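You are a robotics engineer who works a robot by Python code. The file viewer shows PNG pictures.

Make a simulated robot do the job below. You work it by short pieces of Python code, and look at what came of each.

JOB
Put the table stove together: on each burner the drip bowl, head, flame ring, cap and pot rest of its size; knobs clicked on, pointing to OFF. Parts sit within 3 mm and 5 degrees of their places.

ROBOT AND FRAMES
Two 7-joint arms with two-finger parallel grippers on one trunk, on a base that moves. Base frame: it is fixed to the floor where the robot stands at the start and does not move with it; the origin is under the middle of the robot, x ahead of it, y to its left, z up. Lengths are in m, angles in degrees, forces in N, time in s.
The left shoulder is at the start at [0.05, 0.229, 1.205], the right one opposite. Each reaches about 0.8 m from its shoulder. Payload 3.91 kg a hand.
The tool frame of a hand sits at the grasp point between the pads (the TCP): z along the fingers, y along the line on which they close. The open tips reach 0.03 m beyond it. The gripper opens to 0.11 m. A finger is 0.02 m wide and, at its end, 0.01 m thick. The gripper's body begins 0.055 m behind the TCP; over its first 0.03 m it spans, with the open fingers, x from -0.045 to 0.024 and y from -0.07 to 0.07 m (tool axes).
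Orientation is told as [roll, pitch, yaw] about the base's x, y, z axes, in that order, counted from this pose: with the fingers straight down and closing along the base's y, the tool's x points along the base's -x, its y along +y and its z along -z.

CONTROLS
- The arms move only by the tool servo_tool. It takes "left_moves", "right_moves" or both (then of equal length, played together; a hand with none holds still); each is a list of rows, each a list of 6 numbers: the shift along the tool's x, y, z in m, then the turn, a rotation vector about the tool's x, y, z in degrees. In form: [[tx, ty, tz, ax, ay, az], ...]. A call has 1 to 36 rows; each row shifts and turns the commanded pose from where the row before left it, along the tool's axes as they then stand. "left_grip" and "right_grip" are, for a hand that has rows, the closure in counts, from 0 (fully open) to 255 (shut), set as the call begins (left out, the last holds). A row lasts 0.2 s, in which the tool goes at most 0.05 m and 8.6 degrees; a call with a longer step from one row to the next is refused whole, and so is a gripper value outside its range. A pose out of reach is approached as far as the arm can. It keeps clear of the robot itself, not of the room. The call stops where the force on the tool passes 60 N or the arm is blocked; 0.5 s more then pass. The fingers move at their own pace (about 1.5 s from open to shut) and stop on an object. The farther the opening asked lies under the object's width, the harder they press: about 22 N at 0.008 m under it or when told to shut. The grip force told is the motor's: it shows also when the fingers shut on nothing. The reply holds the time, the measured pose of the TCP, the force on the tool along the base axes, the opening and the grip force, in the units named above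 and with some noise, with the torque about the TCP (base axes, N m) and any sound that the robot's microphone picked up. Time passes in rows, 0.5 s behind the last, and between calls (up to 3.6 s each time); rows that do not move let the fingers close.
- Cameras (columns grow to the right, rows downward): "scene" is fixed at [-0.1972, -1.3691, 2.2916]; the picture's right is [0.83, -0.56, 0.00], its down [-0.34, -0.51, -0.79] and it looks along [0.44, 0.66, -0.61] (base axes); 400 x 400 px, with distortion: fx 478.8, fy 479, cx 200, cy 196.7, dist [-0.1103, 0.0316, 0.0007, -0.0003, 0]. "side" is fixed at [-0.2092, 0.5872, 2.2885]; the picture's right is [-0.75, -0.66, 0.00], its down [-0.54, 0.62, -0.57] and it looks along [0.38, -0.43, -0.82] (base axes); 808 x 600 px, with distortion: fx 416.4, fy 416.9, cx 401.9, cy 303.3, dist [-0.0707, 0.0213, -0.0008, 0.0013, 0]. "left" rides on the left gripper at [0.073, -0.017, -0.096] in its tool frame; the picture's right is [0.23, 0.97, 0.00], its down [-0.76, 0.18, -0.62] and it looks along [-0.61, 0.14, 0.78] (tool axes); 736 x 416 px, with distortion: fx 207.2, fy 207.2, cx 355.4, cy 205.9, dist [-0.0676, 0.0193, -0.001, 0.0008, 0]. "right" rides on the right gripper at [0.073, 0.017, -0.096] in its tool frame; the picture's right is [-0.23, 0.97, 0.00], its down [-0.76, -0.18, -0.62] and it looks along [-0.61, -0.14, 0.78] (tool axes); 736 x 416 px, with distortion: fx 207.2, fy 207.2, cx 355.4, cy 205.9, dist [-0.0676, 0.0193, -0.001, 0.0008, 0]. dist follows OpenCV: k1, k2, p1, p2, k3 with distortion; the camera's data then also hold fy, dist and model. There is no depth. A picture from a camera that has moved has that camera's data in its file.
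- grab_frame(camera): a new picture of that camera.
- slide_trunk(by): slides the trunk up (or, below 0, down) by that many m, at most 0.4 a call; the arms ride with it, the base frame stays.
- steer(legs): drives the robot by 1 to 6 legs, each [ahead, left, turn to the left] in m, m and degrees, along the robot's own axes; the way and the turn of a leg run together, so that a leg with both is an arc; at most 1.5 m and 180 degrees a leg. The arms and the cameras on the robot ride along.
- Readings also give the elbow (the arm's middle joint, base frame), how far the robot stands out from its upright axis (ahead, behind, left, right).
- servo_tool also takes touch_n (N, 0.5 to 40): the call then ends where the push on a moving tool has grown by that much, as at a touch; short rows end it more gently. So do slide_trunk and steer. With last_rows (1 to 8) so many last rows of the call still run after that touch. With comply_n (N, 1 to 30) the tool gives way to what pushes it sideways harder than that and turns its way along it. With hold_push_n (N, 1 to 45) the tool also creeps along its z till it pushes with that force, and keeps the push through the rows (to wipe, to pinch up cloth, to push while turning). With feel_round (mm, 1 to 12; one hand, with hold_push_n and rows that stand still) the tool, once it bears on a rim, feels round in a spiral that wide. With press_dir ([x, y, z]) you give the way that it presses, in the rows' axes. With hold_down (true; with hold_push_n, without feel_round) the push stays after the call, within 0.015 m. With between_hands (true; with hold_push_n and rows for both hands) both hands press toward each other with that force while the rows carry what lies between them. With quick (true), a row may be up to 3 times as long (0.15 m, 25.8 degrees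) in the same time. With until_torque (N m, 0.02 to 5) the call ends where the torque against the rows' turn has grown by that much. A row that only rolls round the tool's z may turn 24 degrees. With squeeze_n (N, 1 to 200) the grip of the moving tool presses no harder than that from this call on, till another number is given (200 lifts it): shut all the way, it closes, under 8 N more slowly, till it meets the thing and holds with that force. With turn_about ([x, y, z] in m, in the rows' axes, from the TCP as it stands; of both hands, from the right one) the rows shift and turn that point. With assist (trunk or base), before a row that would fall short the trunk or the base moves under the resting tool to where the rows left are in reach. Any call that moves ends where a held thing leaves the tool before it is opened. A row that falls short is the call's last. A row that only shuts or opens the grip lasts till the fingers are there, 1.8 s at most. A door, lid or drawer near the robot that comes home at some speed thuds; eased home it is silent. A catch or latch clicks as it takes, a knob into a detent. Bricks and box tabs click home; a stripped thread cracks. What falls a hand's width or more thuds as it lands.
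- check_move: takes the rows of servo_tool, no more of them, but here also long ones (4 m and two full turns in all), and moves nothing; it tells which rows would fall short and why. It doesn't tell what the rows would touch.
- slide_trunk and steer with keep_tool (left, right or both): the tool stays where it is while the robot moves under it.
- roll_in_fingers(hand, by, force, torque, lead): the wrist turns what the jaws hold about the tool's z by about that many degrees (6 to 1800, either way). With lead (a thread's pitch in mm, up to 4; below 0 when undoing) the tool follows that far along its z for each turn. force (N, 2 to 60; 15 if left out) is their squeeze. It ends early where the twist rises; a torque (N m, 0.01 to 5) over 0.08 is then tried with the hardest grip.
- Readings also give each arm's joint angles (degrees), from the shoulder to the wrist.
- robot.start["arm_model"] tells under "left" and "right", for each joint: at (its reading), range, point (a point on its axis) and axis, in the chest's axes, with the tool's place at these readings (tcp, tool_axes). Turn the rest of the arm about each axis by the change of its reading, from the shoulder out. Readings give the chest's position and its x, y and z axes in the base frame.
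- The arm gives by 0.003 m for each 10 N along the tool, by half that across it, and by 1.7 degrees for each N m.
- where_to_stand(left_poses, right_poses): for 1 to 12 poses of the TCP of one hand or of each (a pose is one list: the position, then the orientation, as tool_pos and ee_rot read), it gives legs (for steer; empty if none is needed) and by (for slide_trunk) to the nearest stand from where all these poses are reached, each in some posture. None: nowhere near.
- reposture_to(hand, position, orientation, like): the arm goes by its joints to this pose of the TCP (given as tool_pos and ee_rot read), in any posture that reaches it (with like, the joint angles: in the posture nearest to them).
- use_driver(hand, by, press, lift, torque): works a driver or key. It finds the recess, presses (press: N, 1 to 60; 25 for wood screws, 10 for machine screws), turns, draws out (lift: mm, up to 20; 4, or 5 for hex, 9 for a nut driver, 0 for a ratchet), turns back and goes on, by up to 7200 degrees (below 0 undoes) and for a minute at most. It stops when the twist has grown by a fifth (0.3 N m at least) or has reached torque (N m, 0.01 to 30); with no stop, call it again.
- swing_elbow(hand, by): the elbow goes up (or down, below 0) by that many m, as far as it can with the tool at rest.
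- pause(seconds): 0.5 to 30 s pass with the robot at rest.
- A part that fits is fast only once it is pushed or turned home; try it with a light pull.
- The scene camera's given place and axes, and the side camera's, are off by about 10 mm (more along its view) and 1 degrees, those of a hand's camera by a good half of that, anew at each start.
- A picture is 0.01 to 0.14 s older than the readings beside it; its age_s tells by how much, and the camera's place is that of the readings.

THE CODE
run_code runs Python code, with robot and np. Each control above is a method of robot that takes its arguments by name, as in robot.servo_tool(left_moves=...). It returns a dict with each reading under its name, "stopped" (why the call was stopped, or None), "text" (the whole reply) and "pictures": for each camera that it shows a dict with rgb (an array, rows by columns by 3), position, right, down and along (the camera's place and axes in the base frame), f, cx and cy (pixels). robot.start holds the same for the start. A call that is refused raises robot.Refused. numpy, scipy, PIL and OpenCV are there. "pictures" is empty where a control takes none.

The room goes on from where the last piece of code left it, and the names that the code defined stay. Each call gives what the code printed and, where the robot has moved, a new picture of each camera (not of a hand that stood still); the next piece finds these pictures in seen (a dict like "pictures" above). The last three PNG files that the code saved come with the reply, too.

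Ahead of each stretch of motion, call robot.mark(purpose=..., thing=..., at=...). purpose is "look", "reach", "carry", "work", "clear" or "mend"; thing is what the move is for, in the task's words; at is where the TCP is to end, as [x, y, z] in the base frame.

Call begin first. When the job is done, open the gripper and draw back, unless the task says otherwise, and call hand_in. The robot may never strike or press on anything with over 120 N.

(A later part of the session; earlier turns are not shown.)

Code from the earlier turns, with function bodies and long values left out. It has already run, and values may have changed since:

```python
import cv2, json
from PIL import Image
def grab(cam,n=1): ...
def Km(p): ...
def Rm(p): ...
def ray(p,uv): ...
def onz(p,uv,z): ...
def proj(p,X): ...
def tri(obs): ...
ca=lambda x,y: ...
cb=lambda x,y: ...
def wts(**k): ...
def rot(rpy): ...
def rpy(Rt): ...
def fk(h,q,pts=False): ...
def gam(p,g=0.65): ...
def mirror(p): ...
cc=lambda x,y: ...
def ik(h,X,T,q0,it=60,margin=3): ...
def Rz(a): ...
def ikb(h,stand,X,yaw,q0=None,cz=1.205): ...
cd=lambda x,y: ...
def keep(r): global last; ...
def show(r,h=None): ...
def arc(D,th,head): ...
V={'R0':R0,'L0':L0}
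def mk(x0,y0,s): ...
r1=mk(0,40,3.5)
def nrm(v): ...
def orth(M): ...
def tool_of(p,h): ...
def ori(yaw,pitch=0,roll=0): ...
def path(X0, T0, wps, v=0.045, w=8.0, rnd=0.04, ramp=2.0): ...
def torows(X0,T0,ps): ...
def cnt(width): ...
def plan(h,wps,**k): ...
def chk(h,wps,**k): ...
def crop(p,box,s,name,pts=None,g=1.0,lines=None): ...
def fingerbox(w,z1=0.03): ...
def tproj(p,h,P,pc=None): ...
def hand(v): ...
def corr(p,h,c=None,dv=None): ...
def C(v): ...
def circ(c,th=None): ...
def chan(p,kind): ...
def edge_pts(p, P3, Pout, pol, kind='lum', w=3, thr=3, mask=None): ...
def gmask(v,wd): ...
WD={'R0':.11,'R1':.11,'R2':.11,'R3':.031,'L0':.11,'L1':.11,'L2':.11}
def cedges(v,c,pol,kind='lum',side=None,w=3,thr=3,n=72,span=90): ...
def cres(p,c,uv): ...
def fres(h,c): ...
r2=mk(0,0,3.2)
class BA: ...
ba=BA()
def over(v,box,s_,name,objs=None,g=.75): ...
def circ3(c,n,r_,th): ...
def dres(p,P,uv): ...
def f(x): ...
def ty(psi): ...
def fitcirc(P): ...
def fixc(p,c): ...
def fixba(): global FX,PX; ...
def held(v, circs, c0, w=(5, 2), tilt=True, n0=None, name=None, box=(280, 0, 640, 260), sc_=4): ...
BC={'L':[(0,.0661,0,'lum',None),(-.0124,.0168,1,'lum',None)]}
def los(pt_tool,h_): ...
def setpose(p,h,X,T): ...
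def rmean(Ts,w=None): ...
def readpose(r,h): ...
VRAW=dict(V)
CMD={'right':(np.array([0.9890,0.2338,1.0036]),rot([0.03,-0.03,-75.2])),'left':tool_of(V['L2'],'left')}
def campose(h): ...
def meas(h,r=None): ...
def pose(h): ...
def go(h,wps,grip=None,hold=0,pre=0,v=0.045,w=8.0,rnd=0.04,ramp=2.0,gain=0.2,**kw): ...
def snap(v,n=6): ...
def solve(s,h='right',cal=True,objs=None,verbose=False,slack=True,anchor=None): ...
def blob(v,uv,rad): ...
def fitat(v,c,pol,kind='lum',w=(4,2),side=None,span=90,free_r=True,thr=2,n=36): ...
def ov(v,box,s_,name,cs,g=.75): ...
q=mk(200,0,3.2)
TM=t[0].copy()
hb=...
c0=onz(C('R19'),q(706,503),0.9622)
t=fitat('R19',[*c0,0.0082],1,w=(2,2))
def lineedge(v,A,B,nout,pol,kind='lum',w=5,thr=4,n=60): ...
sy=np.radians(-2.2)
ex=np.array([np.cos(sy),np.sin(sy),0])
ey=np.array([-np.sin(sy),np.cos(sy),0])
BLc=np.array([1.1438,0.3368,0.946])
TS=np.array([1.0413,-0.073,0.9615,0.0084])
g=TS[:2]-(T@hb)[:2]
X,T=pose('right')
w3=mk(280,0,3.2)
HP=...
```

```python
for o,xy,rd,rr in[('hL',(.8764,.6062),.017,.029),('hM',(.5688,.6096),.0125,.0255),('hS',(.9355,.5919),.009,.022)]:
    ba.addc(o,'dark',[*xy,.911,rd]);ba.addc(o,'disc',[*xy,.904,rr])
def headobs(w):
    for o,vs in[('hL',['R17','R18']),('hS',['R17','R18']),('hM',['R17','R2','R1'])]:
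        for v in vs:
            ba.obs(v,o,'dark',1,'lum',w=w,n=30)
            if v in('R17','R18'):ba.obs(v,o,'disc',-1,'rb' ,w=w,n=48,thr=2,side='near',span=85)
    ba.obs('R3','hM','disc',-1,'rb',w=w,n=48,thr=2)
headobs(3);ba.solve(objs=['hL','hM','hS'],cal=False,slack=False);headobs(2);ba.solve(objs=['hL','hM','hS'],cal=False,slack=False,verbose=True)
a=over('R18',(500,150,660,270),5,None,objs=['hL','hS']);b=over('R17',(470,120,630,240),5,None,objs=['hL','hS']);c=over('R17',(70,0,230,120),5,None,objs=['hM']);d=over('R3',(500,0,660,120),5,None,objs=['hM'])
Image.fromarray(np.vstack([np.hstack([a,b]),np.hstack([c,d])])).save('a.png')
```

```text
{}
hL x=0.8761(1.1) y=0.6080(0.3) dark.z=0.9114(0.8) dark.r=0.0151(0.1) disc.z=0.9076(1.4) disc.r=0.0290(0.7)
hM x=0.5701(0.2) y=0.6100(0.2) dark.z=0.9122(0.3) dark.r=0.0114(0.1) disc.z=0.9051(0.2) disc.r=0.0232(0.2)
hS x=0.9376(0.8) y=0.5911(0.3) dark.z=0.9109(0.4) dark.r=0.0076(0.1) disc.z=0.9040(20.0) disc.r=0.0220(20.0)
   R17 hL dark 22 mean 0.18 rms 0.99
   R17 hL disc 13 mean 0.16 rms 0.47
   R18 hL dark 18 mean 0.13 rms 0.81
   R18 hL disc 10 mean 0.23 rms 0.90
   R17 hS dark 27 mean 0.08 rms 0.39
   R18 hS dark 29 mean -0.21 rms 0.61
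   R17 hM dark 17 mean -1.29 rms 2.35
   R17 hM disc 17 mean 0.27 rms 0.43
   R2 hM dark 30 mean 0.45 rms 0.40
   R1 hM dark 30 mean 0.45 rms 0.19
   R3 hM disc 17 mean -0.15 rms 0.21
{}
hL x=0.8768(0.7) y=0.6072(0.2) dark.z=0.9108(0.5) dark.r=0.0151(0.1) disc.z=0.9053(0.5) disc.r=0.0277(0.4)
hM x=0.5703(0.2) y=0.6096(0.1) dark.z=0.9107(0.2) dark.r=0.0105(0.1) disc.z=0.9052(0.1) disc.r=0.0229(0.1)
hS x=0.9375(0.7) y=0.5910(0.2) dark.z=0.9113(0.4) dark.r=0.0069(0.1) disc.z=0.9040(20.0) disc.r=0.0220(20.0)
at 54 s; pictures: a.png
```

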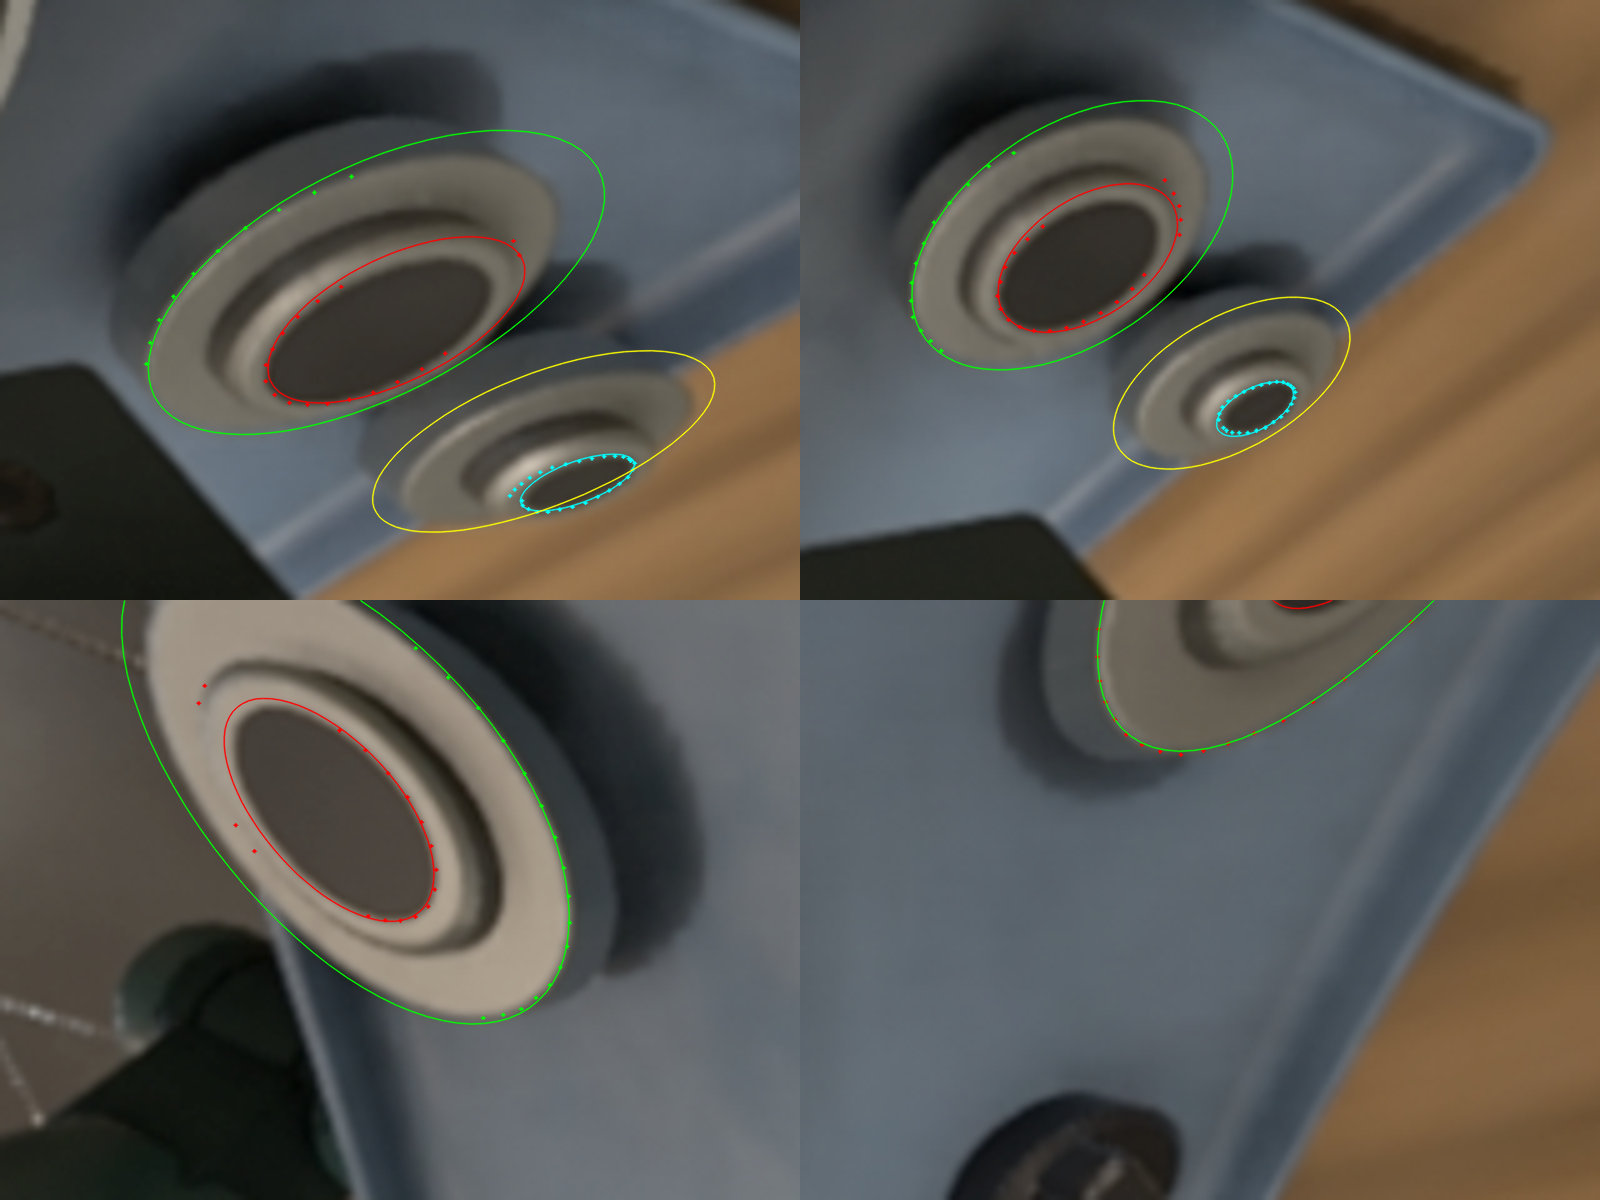

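```python
for o,xy,rd,rr in[('hL',(.8764,.6058),.0130,.0252),('hM',(.5698,.6096),.0097,.0218),('hS',(.9370,.5912),.0065,.0185)]:
    ba.addc(o,'dark',[*xy,.911,rd]);ba.addc(o,'disc',[*xy,.905,rr]);ba.par[o+'.x'],ba.par[o+'.y']=xy
def headobs(w):
    for o,vs in[('hL',['R17','R18']),('hS',['R17','R18']),('hM',['R17','R2','R1'])]:
        for v in vs:
            ba.obs(v,o,'dark',1,'lum',w=w,n=30)
            if v in('R17','R18'):ba.obs(v,o,'disc',-1,'r' ,w=w,n=48,thr=2,side='near',span=100)
    ba.obs('R3','hM','disc',-1,'r',w=w,n=48,thr=2)
for w in(2,1.5):headobs(w);ba.solve(objs=['hL','hM','hS'],cal=False,slack=False)
# stove features
ba.addc('bM','top',TM);ba.addc('bS','top',TS)
for o,vs in[('bL',['R10','R11']),('bM',['R14','R15','R16']),('bS',['R19','R20','R21'])]:
    for v in vs: ba.obs(v,o,'top',1,'lum',w=2.5,n=36,thr=2)
ba.po=[a for a in ba.po if a[1]!='tubeL']
K={1:np.array([0.9205,0.2495,0.946]),2:np.array([0.9155,0.0855,0.946]),3:np.array([0.911,-0.069,0.946])}
KV={1:['R8','R9','R10','R11'],2:['R14','R15','R16'],3:['R19','R20','R21']}
def rect(v,c,half,res=0.0002,z=None,cam=None):
    n=int(half/res);g=np.arange(-n,n+1)*res;yy,xx=np.meshgrid(-g,-g)
    P=np.c_[c[0]+xx.ravel(),c[1]+yy.ravel(),np.full(xx.size,c[2] if z is None else z)]
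    u=proj(cam or C(v),P).reshape(*xx.shape,2).astype(np.float32)
    return cv2.remap(V[v]['rgb'],u[...,0],u[...,1],cv2.INTER_CUBIC),P.reshape(*xx.shape,3)
def blobw(v,c,half=0.0115):
    for _ in range(3):
        im,P=rect(v,c,half,0.00025);a=im.astype(float).mean(2)
        bg=cv2.GaussianBlur(cv2.morphologyEx(a,cv2.MORPH_CLOSE,np.ones((17,17))),(0,0),3);m=np.clip(1-a/bg-0.08,0,None)
        c=(P*m[...,None]).sum((0,1))/m.sum()
    return proj(C(v),c)
for k in K:
    for nm,off in[('HI',0.034*ey),('LO',-0.032*ex),('OFF',0.033*ex)]:
        o={v:blobw(v,K[k]+off,0.0135 if nm=='OFF' else 0.0115) for v in KV[k] if not(v=='R21' and nm=='OFF')}
        ba.pt(nm+str(k),o)
        ba.prior[nm+str(k)+'.z']=(0.946,0.0007)
ba.po=[a for a in ba.po if a[1]!='stFL']
ba.solve(verbose=False)
a=over('R18',(500,150,660,270),5,None,objs=['hL','hS']);b=over('R17',(470,120,630,240),5,None,objs=['hL','hS']);c=over('R17',(70,0,230,120),5,None,objs=['hM']);d=over('R3',(500,0,660,120),5,None,objs=['hM'])
Image.fromarray(np.vstack([np.hstack([a,b]),np.hstack([c,d])])).save('a.png')
Image.fromarray(np.vstack([np.hstack([rect(v,K[k],0.05,0.00025)[0] for v in KV[k][-3:]]) for k in K])).save('b.png')
```

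```text
{}
hL x=0.8757(0.4) y=0.6054(0.1) dark.z=0.9113(0.3) dark.r=0.0135(0.1) disc.z=0.9043(0.3) disc.r=0.0251(0.1)
hM x=0.5705(0.1) y=0.6095(0.1) dark.z=0.9105(0.2) dark.r=0.0100(0.1) disc.z=0.9048(0.2) disc.r=0.0220(0.1)
hS x=0.9374(0.5) y=0.5911(0.1) dark.z=0.9114(0.3) dark.r=0.0068(0.1) disc.z=0.9047(0.3) disc.r=0.0184(0.2)
{}
hL x=0.8755(0.4) y=0.6054(0.1) dark.z=0.9113(0.3) dark.r=0.0135(0.1) disc.z=0.9044(0.3) disc.r=0.0250(0.1)
hM x=0.5706(0.1) y=0.6094(0.1) dark.z=0.9104(0.2) dark.r=0.0101(0.1) disc.z=0.9045(0.1) disc.r=0.0221(0.1)
hS x=0.9373(0.5) y=0.5912(0.1) dark.z=0.9115(0.3) dark.r=0.0067(0.1) disc.z=0.9048(0.3) disc.r=0.0184(0.2)
right cal mm [-1.86  1.29  0.07] deg [ 0.02  0.01 -0.07] sd [0.37 0.31 0.49] [0.06 0.08 0.08]
{'R0': [-0.1, -0.1, -0.1], 'R1': [0.1, 0.1, -0.1], 'R10': [0.7, 0.8, 0.0], 'R11': [-0.0, -0.4, 0.3], 'R14': [0.1, -0.6, 1.7], 'R15': [0.3, 0.2, -0.1], 'R16': [-0.6, 0.2, -0.6], 'R17': [0.0, -0.0, -0.3], 'R18': [-0.4, 0.2, 0.0], 'R19': [-0.9, -0.3, 1.1], 'R2': [1.2, -0.7, 0.1], 'R20': [-0.0, -0.1, -0.7], 'R21': [1.0, 0.5, -0.1], 'R3': [-0.3, 0.2, -0.1], 'R4': [-0.1, -0.0, 0.7], 'R5': [0.1, -1.0, 0.0], 'R6': [-0.0, 1.0, -0.1], 'R7': [0.1, 0.1, 0.0], 'R8': [-0.1, -1.2, -0.1], 'R9': [-0.3, 0.4, -0.2]}
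HI1 x=0.9217(0.5) y=0.2838(0.5) z=0.9458(0.5)
HI2 x=0.9168(0.7) y=0.1184(0.6) z=0.9460(0.7)
HI3 x=0.9116(0.9) y=-0.0357(0.6) z=0.9460(0.7)
LO1 x=0.8892(0.5) y=0.2503(0.5) z=0.9463(0.5)
LO2 x=0.8840(0.9) y=0.0848(0.7) z=0.9459(0.7)
LO3 x=0.8789(1.0) y=-0.0691(0.7) z=0.9460(0.7)
OFF1 x=0.9520(0.5) y=0.2494(0.6) z=0.9461(0.7)
OFF2 x=0.9471(0.6) y=0.0839(0.7) z=0.9461(0.7)
OFF3 x=0.9417(0.8) y=-0.0701(0.8) z=0.9460(0.7)
bL x=1.0506(0.6) y=0.2461(0.7) top.z=0.9625(1.0) top.r=0.0119(0.1)
bM x=1.0453(1.2) y=0.0811(1.4) top.z=0.9637(2.9) top.r=0.0103(0.2)
bS x=1.0403(0.8) y=-0.0732(1.8) top.z=0.9625(3.3) top.r=0.0086(0.2)
bowlL x=0.6355(0.5) y=0.4952(0.4) hole.z=0.8840(0.8) hole.r=0.0167(0.1) rim.z=0.8963(0.8) rim.r=0.0663(0.2)
bowlL2 x=0.6839(0.7) y=0.4695(0.5) hole.z=0.8842(0.8) hole.r=0.0168(0.1) rim.z=0.8965(0.7) rim.r=0.0661(0.2)
bowlM x=0.8321(0.8) y=0.4665(0.4) hole.z=0.8845(0.8) hole.r=0.0151(0.1) rim.z=0.8967(0.8) rim.r=0.0587(0.2)
bowlS x=0.7651(0.9) y=0.5995(0.7) hole.z=0.8858(0.9) hole.r=0.0133(0.1) rim.z=0.8979(0.9) rim.r=0.0496(0.2)
hL x=0.8763(3.1) y=0.6053(0.9) dark.z=0.9105(2.4) dark.r=0.0136(0.3) disc.z=0.9034(2.5) disc.r=0.0251(0.5)
hM x=0.5710(0.5) y=0.6095(0.5) dark.z=0.9104(0.7) dark.r=0.0101(0.1) disc.z=0.9040(0.7) disc.r=0.0217(0.1)
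hS x=0.9378(4.2) y=0.5911(1.2) dark.z=0.9109(2.4) dark.r=0.0067(0.1) disc.z=0.9041(2.5) disc.r=0.0184(0.3)
stBL x=1.1431(1.8) y=0.3371(0.7) z=0.9460(1.6)
at 54 s; pictures: a.png, b.png
```

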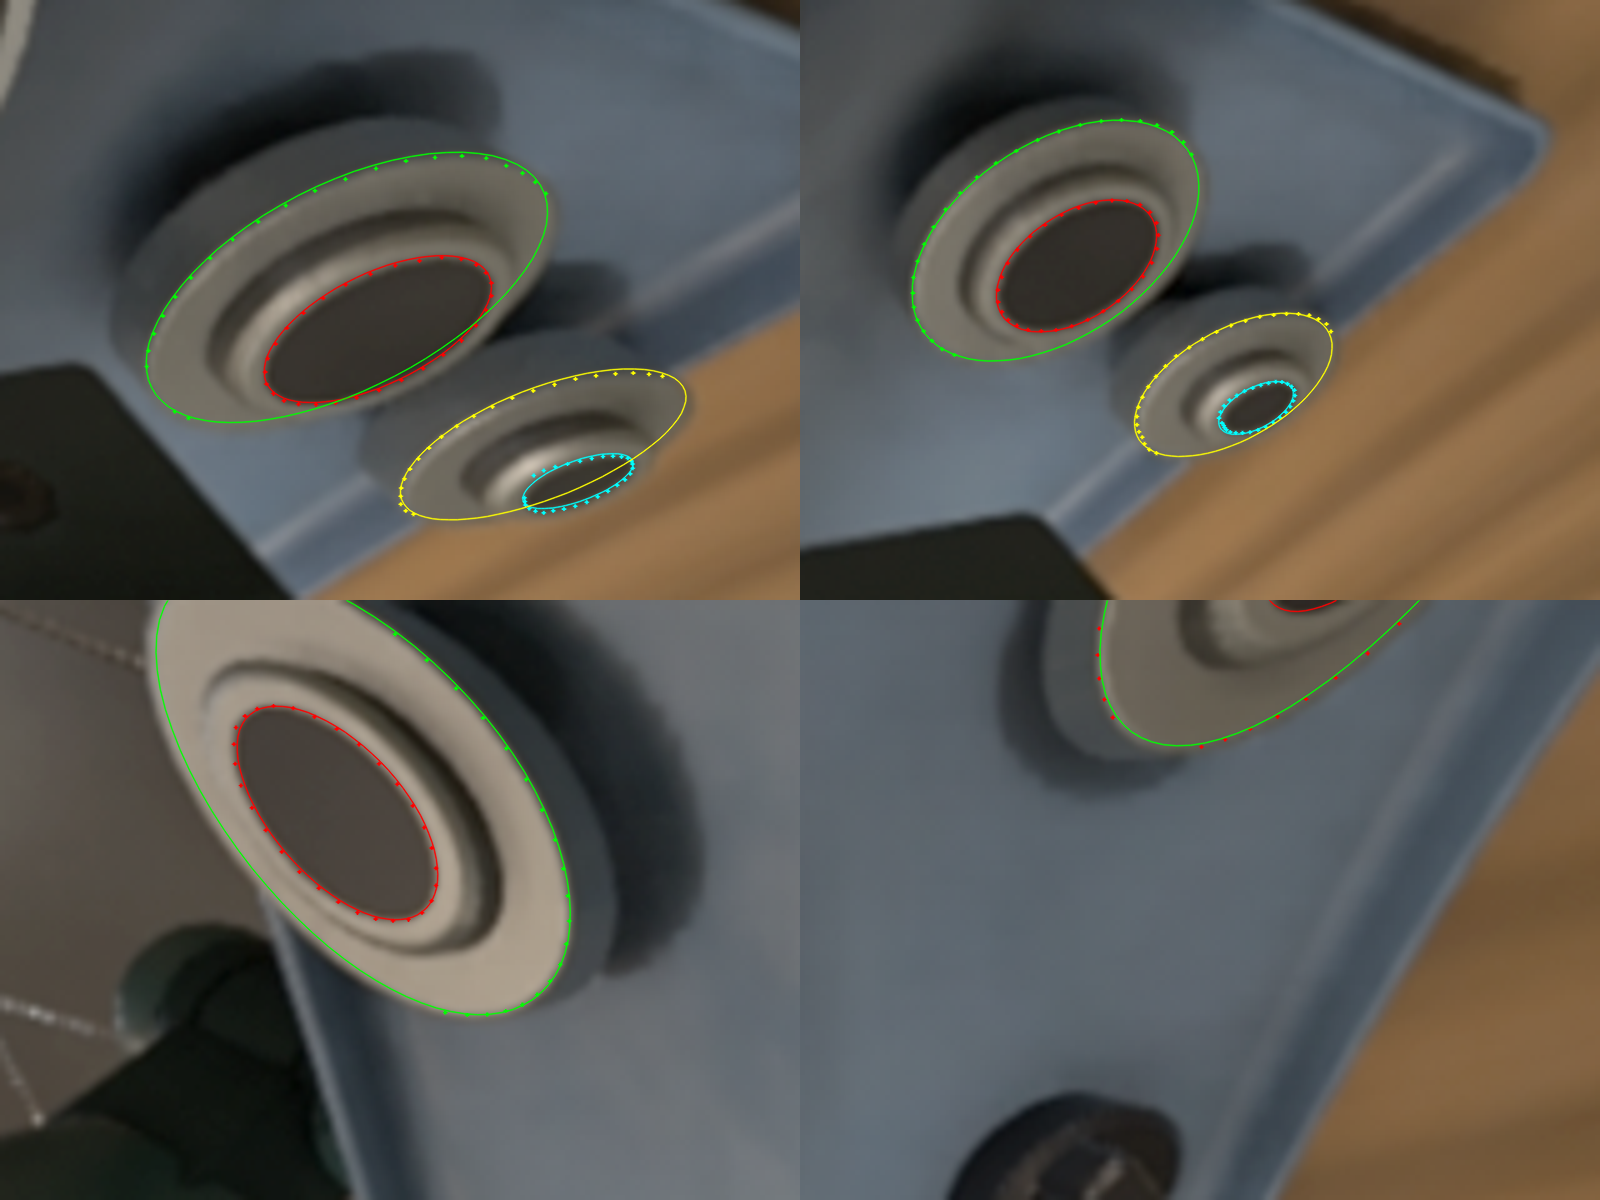

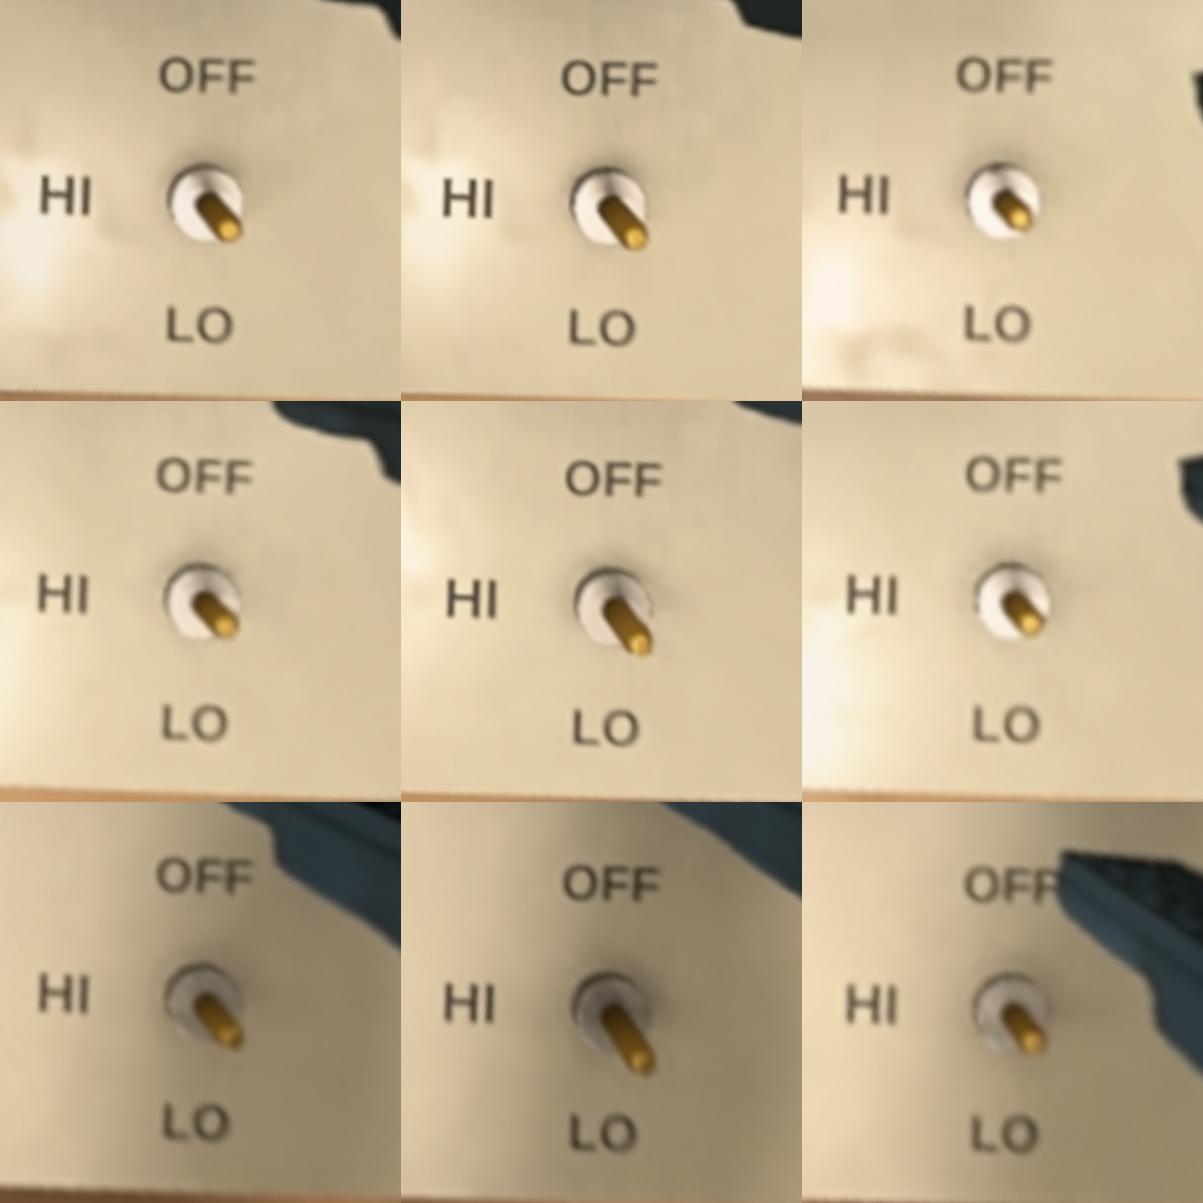

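```python
for o in('bL','bM','bS'): ba.prior[o+'.top.z']=(0.9625,0.0005)
def yel(p): 
    a=p['rgb'].astype(float);return 200*(a[...,0]+a[...,1]-2*a[...,2])/(a.sum(2)+1)*1.5
_chan=chan
def chan(p,kind): return yel(p) if kind=='y' else _chan(p,kind)
BV={'bL':['R9','R10','R11'],'bM':['R15','R16'],'bS':['R20','R21']}
for o,r_ in[('bL',.0735),('bM',.0655),('bS',.0575)]:
    ba.addc(o,'ring',[0,0,.9462,r_]);ba.prior[o+'.ring.z']=(0.9462,0.0003)
for w in(3,2):
    for o in BV:
        for v in BV[o]: ba.obs(v,o,'ring',1,'y',w=w,side='near',span=80 if v in('R11','R16','R21') else 45,thr=3,n=120)
    ba.solve(objs=['bL','bM','bS']+[n+str(k) for n in('HI','LO','OFF') for k in K],cal=False,verbose=w==2)
Image.fromarray(np.hstack([over(v,(340,10,540,210),2.6,None,objs=[o]) for v,o in[('R11','bL'),('R16','bM'),('R21','bS')]])).save('a.png')
print('tray corner',tri([(C('R17'),w3(1087,470)),(C('R18'),w3(1387,572))]))
print(chk('right',[([0.88,0.5,1.03],ori(-45)),([0.8763,0.6053,0.97],ori(-40)),([0.8763,0.6053,0.923],ori(-40))]))
```

```text
{'R1': [-0.0, 0.1, -0.0], 'R10': [0.7, 0.9, -0.0], 'R11': [-0.1, -0.3, 0.3], 'R14': [0.1, -0.6, 1.6], 'R15': [0.4, 0.2, -0.3], 'R16': [-0.7, 0.2, -0.4], 'R19': [-0.9, -0.3, 1.1], 'R2': [0.0, -0.3, 0.1], 'R20': [-0.0, -0.1, -0.7], 'R21': [1.0, 0.5, -0.1], 'R7': [-0.1, 0.2, 0.0], 'R8': [-0.1, -1.2, -0.3], 'R9': [-0.2, 0.3, -0.3]}
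HI1 x=0.9217(0.4) y=0.2838(0.4) z=0.9457(0.5)
HI2 x=0.9168(0.6) y=0.1184(0.5) z=0.9459(0.7)
HI3 x=0.9116(0.8) y=-0.0357(0.5) z=0.9460(0.7)
LO1 x=0.8891(0.5) y=0.2503(0.5) z=0.9461(0.5)
LO2 x=0.8840(0.8) y=0.0848(0.6) z=0.9459(0.7)
LO3 x=0.8789(1.0) y=-0.0691(0.7) z=0.9460(0.7)
OFF1 x=0.9521(0.4) y=0.2494(0.5) z=0.9461(0.7)
OFF2 x=0.9471(0.6) y=0.0839(0.6) z=0.9460(0.7)
OFF3 x=0.9416(0.8) y=-0.0701(0.7) z=0.9460(0.7)
bL x=1.0507(0.4) y=0.2460(0.5) top.z=0.9622(0.5) top.r=0.0119(0.1) ring.z=0.9464(0.4) ring.r=0.0718(0.3)
bM x=1.0457(0.5) y=0.0806(0.5) top.z=0.9626(0.4) top.r=0.0103(0.1) ring.z=0.9462(0.3) ring.r=0.0640(0.3)
bS x=1.0404(0.5) y=-0.0736(0.6) top.z=0.9618(0.7) top.r=0.0087(0.1) ring.z=0.9463(0.3) ring.r=0.0561(0.3)
   R7 bL top 24 mean 0.37 rms 0.21
   R8 bL top 20 mean 0.08 rms 0.16
   R9 bL top 36 mean 0.05 rms 0.33
   R10 bL top 36 mean -0.12 rms 0.29
   R11 bL top 36 mean -0.12 rms 0.20
   R14 bM top 32 mean 0.29 rms 0.16
   R15 bM top 28 mean -0.13 rms 0.27
   R16 bM top 32 mean -0.14 rms 0.28
   R19 bS top 32 mean 0.19 rms 0.15
   R20 bS top 26 mean -0.14 rms 0.28
   R21 bS top 29 mean -0.06 rms 0.15
   R9 bL ring 10 mean -0.18 rms 0.55
   R10 bL ring 13 mean -0.08 rms 0.53
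   R11 bL ring 53 mean -0.01 rms 0.30
   R15 bM ring 10 mean 0.01 rms 0.66
   R16 bM ring 32 mean 0.03 rms 0.35
   R20 bS ring 6 mean -0.26 rms 0.55
   R21 bS ring 23 mean 0.09 rms 0.54
{'R1': [-0.0, 0.1, -0.1], 'R10': [0.8, 0.8, -0.2], 'R11': [-0.1, -0.3, 0.5], 'R14': [0.1, -0.6, 1.5], 'R15': [0.4, 0.2, -0.4], 'R16': [-0.7, 0.3, -0.2], 'R19': [-0.9, -0.4, 0.9], 'R2': [0.0, -0.3, 0.1], 'R20': [-0.0, -0.1, -1.1], 'R21': [0.9, 0.5, -0.0], 'R7': [-0.3, 0.2, -0.1], 'R8': [-0.0, -1.2, -0.3], 'R9': [-0.1, 0.3, -0.3]}
HI1 x=0.9217(0.4) y=0.2838(0.4) z=0.9456(0.6)
HI2 x=0.9168(0.7) y=0.1185(0.5) z=0.9459(0.7)
HI3 x=0.9117(0.8) y=-0.0357(0.5) z=0.9459(0.7)
LO1 x=0.8892(0.5) y=0.2503(0.5) z=0.9460(0.5)
LO2 x=0.8840(0.8) y=0.0849(0.6) z=0.9458(0.7)
LO3 x=0.8790(1.0) y=-0.0691(0.7) z=0.9459(0.7)
OFF1 x=0.9521(0.4) y=0.2494(0.5) z=0.9460(0.7)
OFF2 x=0.9471(0.6) y=0.0840(0.6) z=0.9460(0.7)
OFF3 x=0.9418(0.8) y=-0.0700(0.7) z=0.9460(0.7)
bL x=1.0510(0.6) y=0.2457(0.5) top.z=0.9616(0.8) top.r=0.0119(0.1) ring.z=0.9476(1.1) ring.r=0.0716(0.5)
bM x=1.0458(0.5) y=0.0804(0.5) top.z=0.9623(0.4) top.r=0.0104(0.1) ring.z=0.9463(0.3) ring.r=0.0638(0.3)
bS x=1.0407(0.5) y=-0.0748(0.6) top.z=0.9595(0.9) top.r=0.0088(0.1) ring.z=0.9465(0.5) ring.r=0.0565(0.4)
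tray corner (array([0.9621521 , 0.65033914, 0.89130744]), [array([-0.1,  0. ]), array([ 0.1, -0.1])])
every row is in reach
at 54 s; pictures: scene, side, a.png
```

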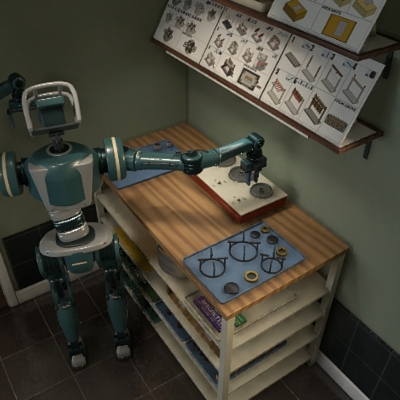

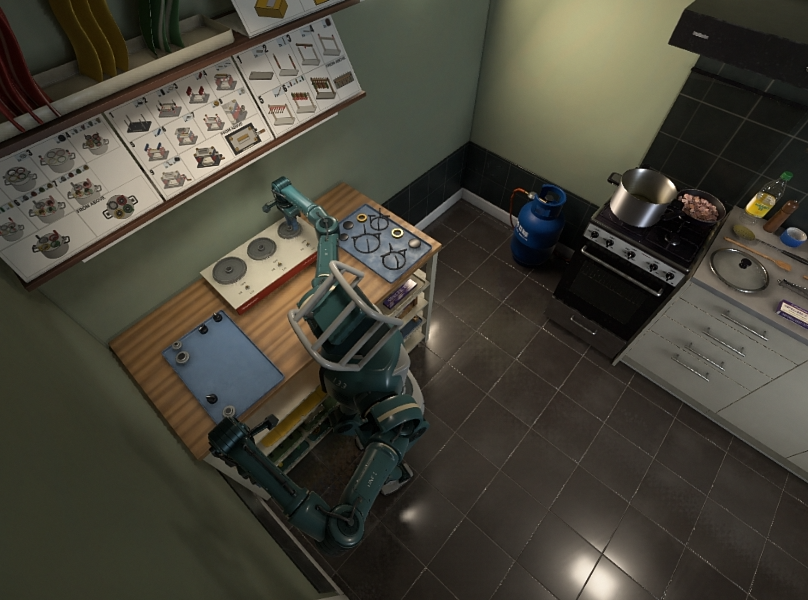

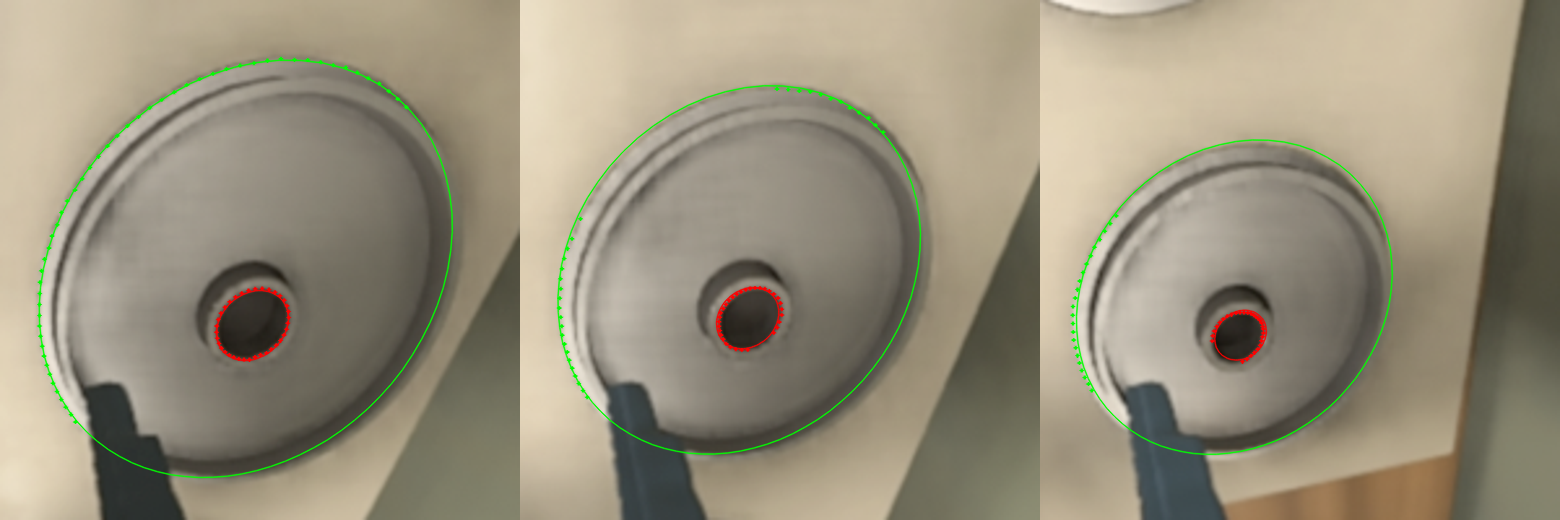

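```python
ba.co=[o for o in ba.co if o[2]!='ring']
for k in list(ba.par):
    if '.ring.' in k: del ba.par[k]
TUBE={'L':np.array([1.0507,0.2460,0.9623]),'M':np.array([1.0456,0.0807,0.9623]),'S':np.array([1.0404,-0.0734,0.9623])}
for s_ in 'LMS':
    ba.par['b'+s_+'.x'],ba.par['b'+s_+'.y'],ba.par['b'+s_+'.top.z']=TUBE[s_]
robot.mark(purpose='reach',thing='large burner head',at=[0.8763,0.6053,0.924])
go('right',[([0.90,0.25,1.05],ori(-65)),([0.87,0.55,1.02],ori(-42)),([0.8763,0.6053,0.96],ori(-40))],grip=cnt(0.072),rnd=0.08)
snap('R22')
over('R22',(230,40,560,260),4.2,'a.png',objs=['hL','hS'])
```

```text
t57.5 18rows cmd [0.8761 0.6053 0.9595] [  0.   0. -40.] meas-cmd [-0.9  0.1 -2.4] [ 0.2  0.1 -0.1] F [-0.1, 0.1, 0.1] M [0.0, -0.02, 0.0] w 0.0721 gf 0.0 
    q [80.7, 45.3, -80.4, 41.6, -96.4, 87.1, -73.2] chest [0.2362, 0.2177, 1.1993]
at 58 s; pictures: scene, right, side, a.png
```

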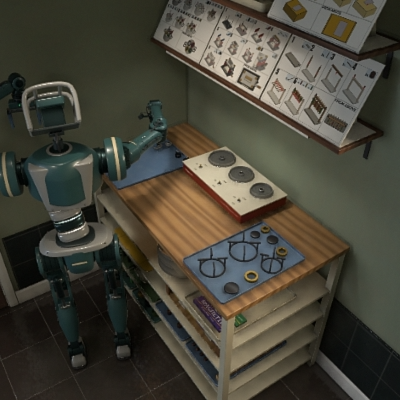

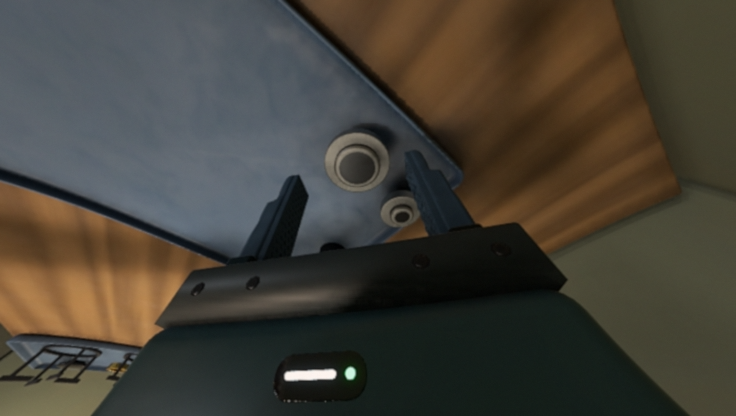

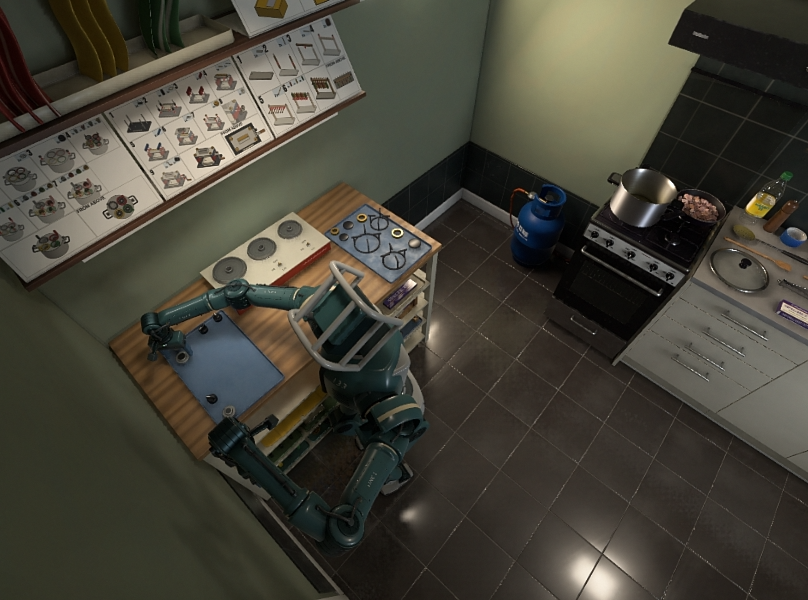

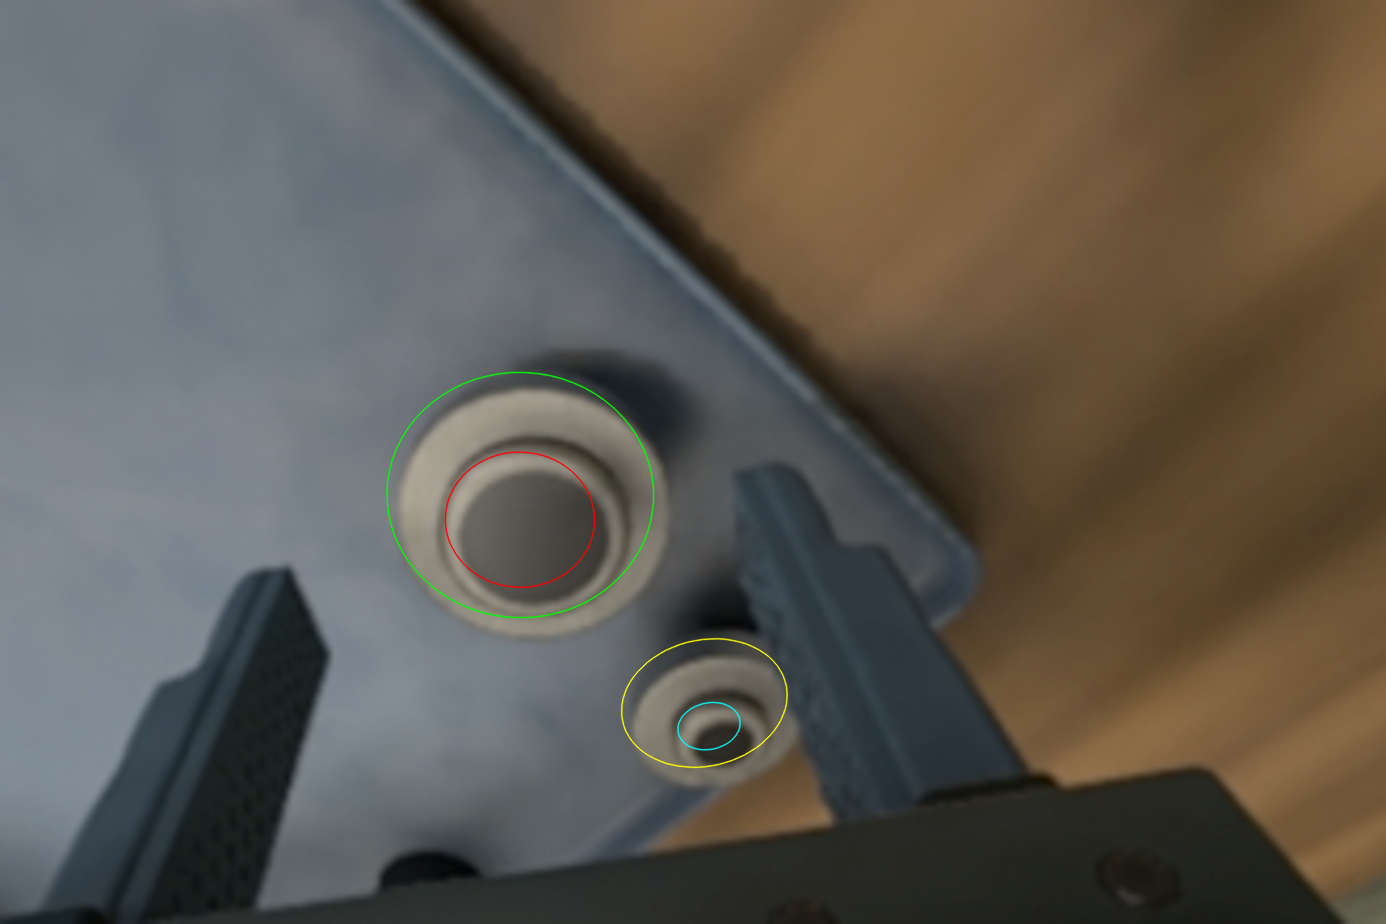

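```python
q=mk(230,40,4.2)
for o,uv in[('hL',q(533,538)),('hS',q(722,741))]:
    c0=onz(C('R22'),uv,0.9108);ba.par[o+'.x'],ba.par[o+'.y']=c0[:2];print(o,c0)
    ba.obs('R22',o,'dark',1,'lum',w=2,n=30,thr=2);ba.obs('R22',o,'disc',-1,'r',w=2,n=48,thr=2,side='near',span=120)
    ba.prior[o+'.dark.z']=(0.9106,0.001)
ba.solve(objs=['hL','hS','hM','bowlS','bowlL','bowlM'],cal=False,verbose=True)
print({v:np.degrees(d[3:]).round(2) for v,d in ba.D.items()})
X,T=pose('right')
HC={'L':[(0,.0135,1,'lum',None),(-.0066,.0251,-1,'r',('near',120))],'M':[(0,.0101,1,'lum',None),(-.0066,.0218,-1,'r',('near',120))],'S':[(0,.0067,1,'lum',None),(-.0066,.0184,-1,'r',('near',120))]}
c,n=held('R22',HC['L'],T.T@(ba.c('hL','dark')[:3]-X),tilt=False,name='a.png',box=(290,100,440,240),sc_=8)
print(last['right_tool_pos'],campose('right')[0])
```

```text
hL [0.8800497  0.60438449 0.9108    ]
hS [0.94334443 0.58974801 0.9108    ]
   R1 bowlL hole 24 mean 0.06 rms 0.11
   R1 bowlL rim 72 mean -0.13 rms 0.13
   R2 bowlL hole 24 mean 0.07 rms 0.09
   R2 bowlL rim 72 mean -0.08 rms 0.14
   R3 bowlL hole 24 mean -0.17 rms 0.14
   R3 bowlL rim 61 mean 0.07 rms 0.12
   R1 bowlM hole 24 mean -0.13 rms 0.09
   R1 bowlM rim 52 mean -0.05 rms 0.29
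   R2 bowlM hole 24 mean -0.07 rms 0.06
   R2 bowlM rim 69 mean -0.03 rms 0.20
   R3 bowlS hole 24 mean 0.22 rms 0.22
   R3 bowlS rim 50 mean 0.02 rms 0.34
   R2 bowlS rim 40 mean -0.25 rms 0.16
   R0 bowlL hole 24 mean 0.26 rms 0.22
   R0 bowlM hole 24 mean 0.21 rms 0.13
   R0 bowlS hole 24 mean 0.16 rms 0.27
   R4 bowlS hole 11 mean -0.20 rms 0.13
   R4 bowlS rim 15 mean 0.12 rms 0.38
   R5 bowlS hole 10 mean -0.28 rms 0.23
   R5 bowlS rim 17 mean 0.14 rms 0.47
   R6 bowlM hole 24 mean 0.04 rms 0.25
   R17 hL dark 30 mean 0.05 rms 0.13
   R17 hL disc 26 mean -0.09 rms 0.15
   R18 hL dark 30 mean -0.05 rms 0.11
   R18 hL disc 23 mean 0.08 rms 0.20
   R17 hS dark 30 mean -0.06 rms 0.28
   R17 hS disc 26 mean 0.03 rms 0.21
   R18 hS dark 28 mean -0.24 rms 0.38
   R18 hS disc 22 mean 0.00 rms 0.19
   R17 hM dark 30 mean -0.12 rms 0.09
   R17 hM disc 20 mean 0.02 rms 0.12
   R2 hM dark 30 mean 0.26 rms 0.05
   R1 hM dark 30 mean 0.29 rms 0.08
   R3 hM disc 13 mean -0.03 rms 0.16
   R22 hL dark 30 mean 0.02 rms 0.07
   R22 hL disc 32 mean -0.02 rms 0.17
   R22 hS dark 30 mean 0.13 rms 0.10
   R22 hS disc 20 mean -0.03 rms 0.17
{'R0': [-0.1, -0.1, -0.1], 'R1': [0.2, 0.1, -0.1], 'R17': [0.3, -0.0, 0.7], 'R18': [-0.1, 0.2, 0.5], 'R2': [1.2, -0.6, 0.2], 'R22': [-1.0, 0.1, -2.3], 'R3': [-0.2, 0.3, -0.1], 'R4': [-0.1, -0.1, 0.7], 'R5': [0.2, -1.1, 0.0], 'R6': [-0.0, 1.1, -0.1]}
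bowlL x=0.6356(0.4) y=0.4953(0.4) hole.z=0.8840(0.6) hole.r=0.0167(0.1) rim.z=0.8963(0.6) rim.r=0.0664(0.2)
bowlM x=0.8323(0.8) y=0.4666(0.4) hole.z=0.8844(0.7) hole.r=0.0152(0.1) rim.z=0.8966(0.7) rim.r=0.0588(0.2)
bowlS x=0.7653(0.9) y=0.5996(0.7) hole.z=0.8857(0.8) hole.r=0.0133(0.1) rim.z=0.8978(0.7) rim.r=0.0497(0.2)
hL x=0.8790(1.4) y=0.6046(0.5) dark.z=0.9095(0.9) dark.r=0.0138(0.1) disc.z=0.9024(0.9) disc.r=0.0255(0.2)
hM x=0.5710(0.4) y=0.6095(0.4) dark.z=0.9105(0.6) dark.r=0.0101(0.1) disc.z=0.9041(0.6) disc.r=0.0218(0.1)
hS x=0.9418(1.8) y=0.5901(0.7) dark.z=0.9099(0.9) dark.r=0.0067(0.1) disc.z=0.9030(0.9) disc.r=0.0187(0.2)
{'R0': array([0.  , 0.01, 0.05]), 'R1': array([-0.  ,  0.  ,  0.01]), 'R17': array([-0.02, -0.12, -0.1 ]), 'R18': array([-0.01, -0.  ,  0.01]), 'R2': array([-0.03, -0.02, -0.04]), 'R22': array([0.  , 0.04, 0.04]), 'R3': array([-0.02,  0.03, -0.02]), 'R4': array([ 0.04, -0.01,  0.  ]), 'R5': array([ 0.01,  0.02, -0.04]), 'R6': array([-0.01,  0.01,  0.04])}
held centre(tool) [-0.0023  0.0022  0.0451] tilt deg(tool x,y) [0.04 0.01] med res 0.07 world [0.8793 0.6056 0.9144]
[0.8751, 0.6056, 0.9575] [0.87570944 0.60522909 0.95767148]
at 58 s; pictures: a.png
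```

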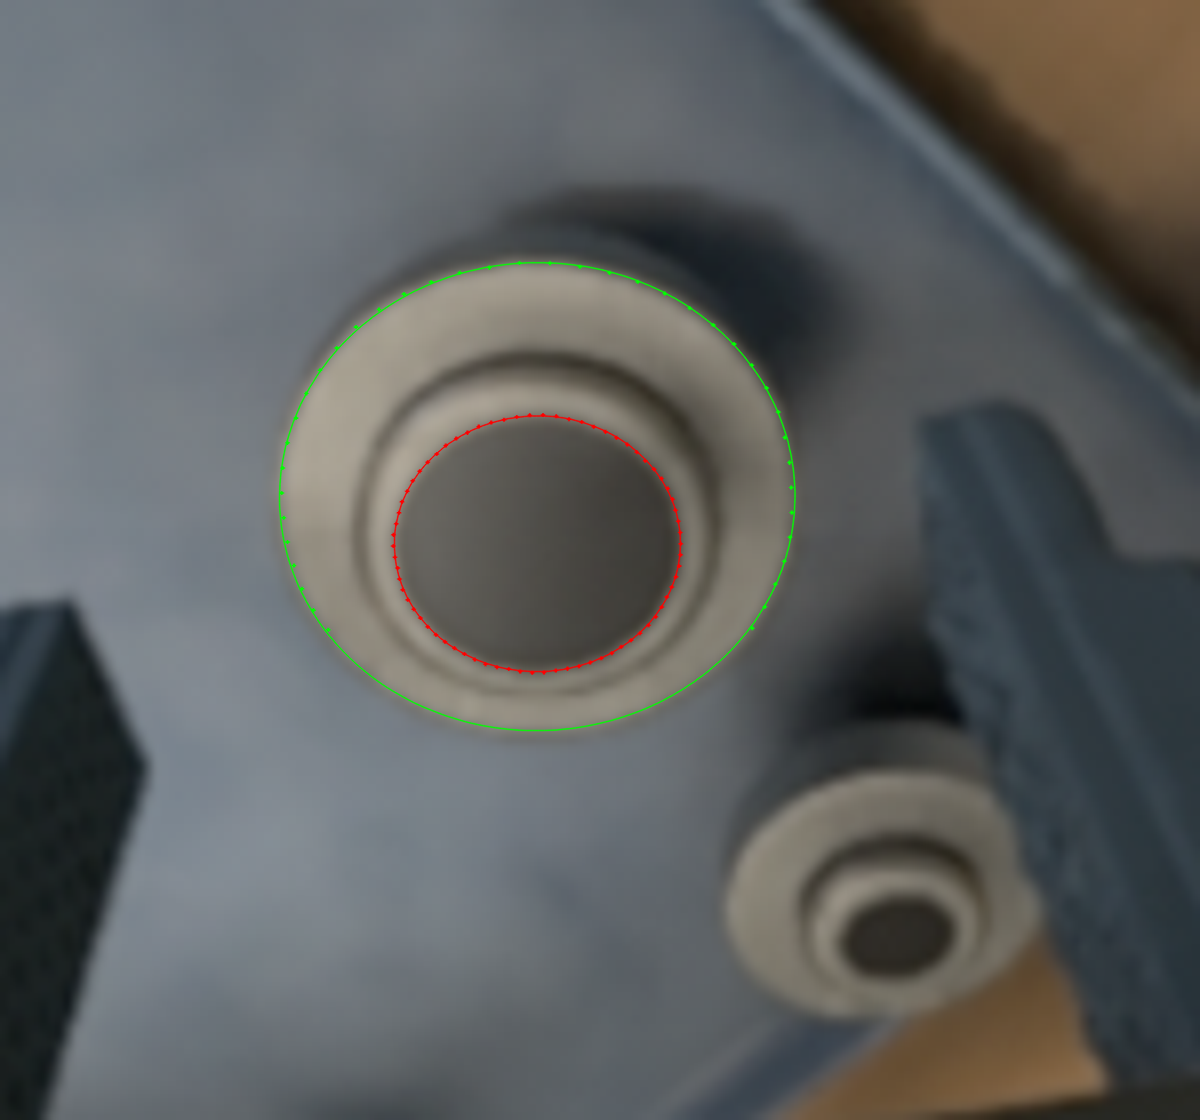

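```python
def snap(v,n=6,k=0.55):
    h=hand(v);VRAW[v]=grab(h,n);Xm,Tm=meas(h);X,T=CMD[h]
    V[v]=setpose(VRAW[v],h,X+k*(Xm-X),rmean([T,Tm],[1-k,k]));WD[v]=last[h+'_width'];return V[v]
def vpose(v): return tool_of(V[v],hand(v))
HC['L']=[(0,.0137,1,'lum',None),(-.0068,.0254,-1,'r',('near',100))]
go('right',[([0.8797,0.6046,0.945],ori(-40)),([0.8797,0.6046,0.926],ori(-40))],v=0.02,ramp=1.5)
snap('R23');X,T=vpose('R23')
c,n=held('R23',HC['L'],T.T@(np.array([0.879,0.6046,0.910])-X),tilt=False,name='a.png',box=(270,110,470,260),sc_=6)
```

```text
t58.6 4rows cmd [0.8797 0.6046 0.9258] [  0.   0. -40.] meas-cmd [ 0.   0.1 -0.9] [ 0.3  0.  -0.1] F [-0.2, -0.3, 0.4] M [0.02, -0.02, -0.02] w 0.0721 gf 0.1 
    q [77.5, 43.9, -80.4, 38.3, -96.1, 83.4, -75.1] chest [0.2363, 0.2177, 1.1993]
held centre(tool) [0.0011 0.0005 0.0155] tilt deg(tool x,y) [0.13 0.12] med res 0.09 world [0.8791 0.6058 0.91  ]
at 59 s; pictures: scene, right, side, a.png
```

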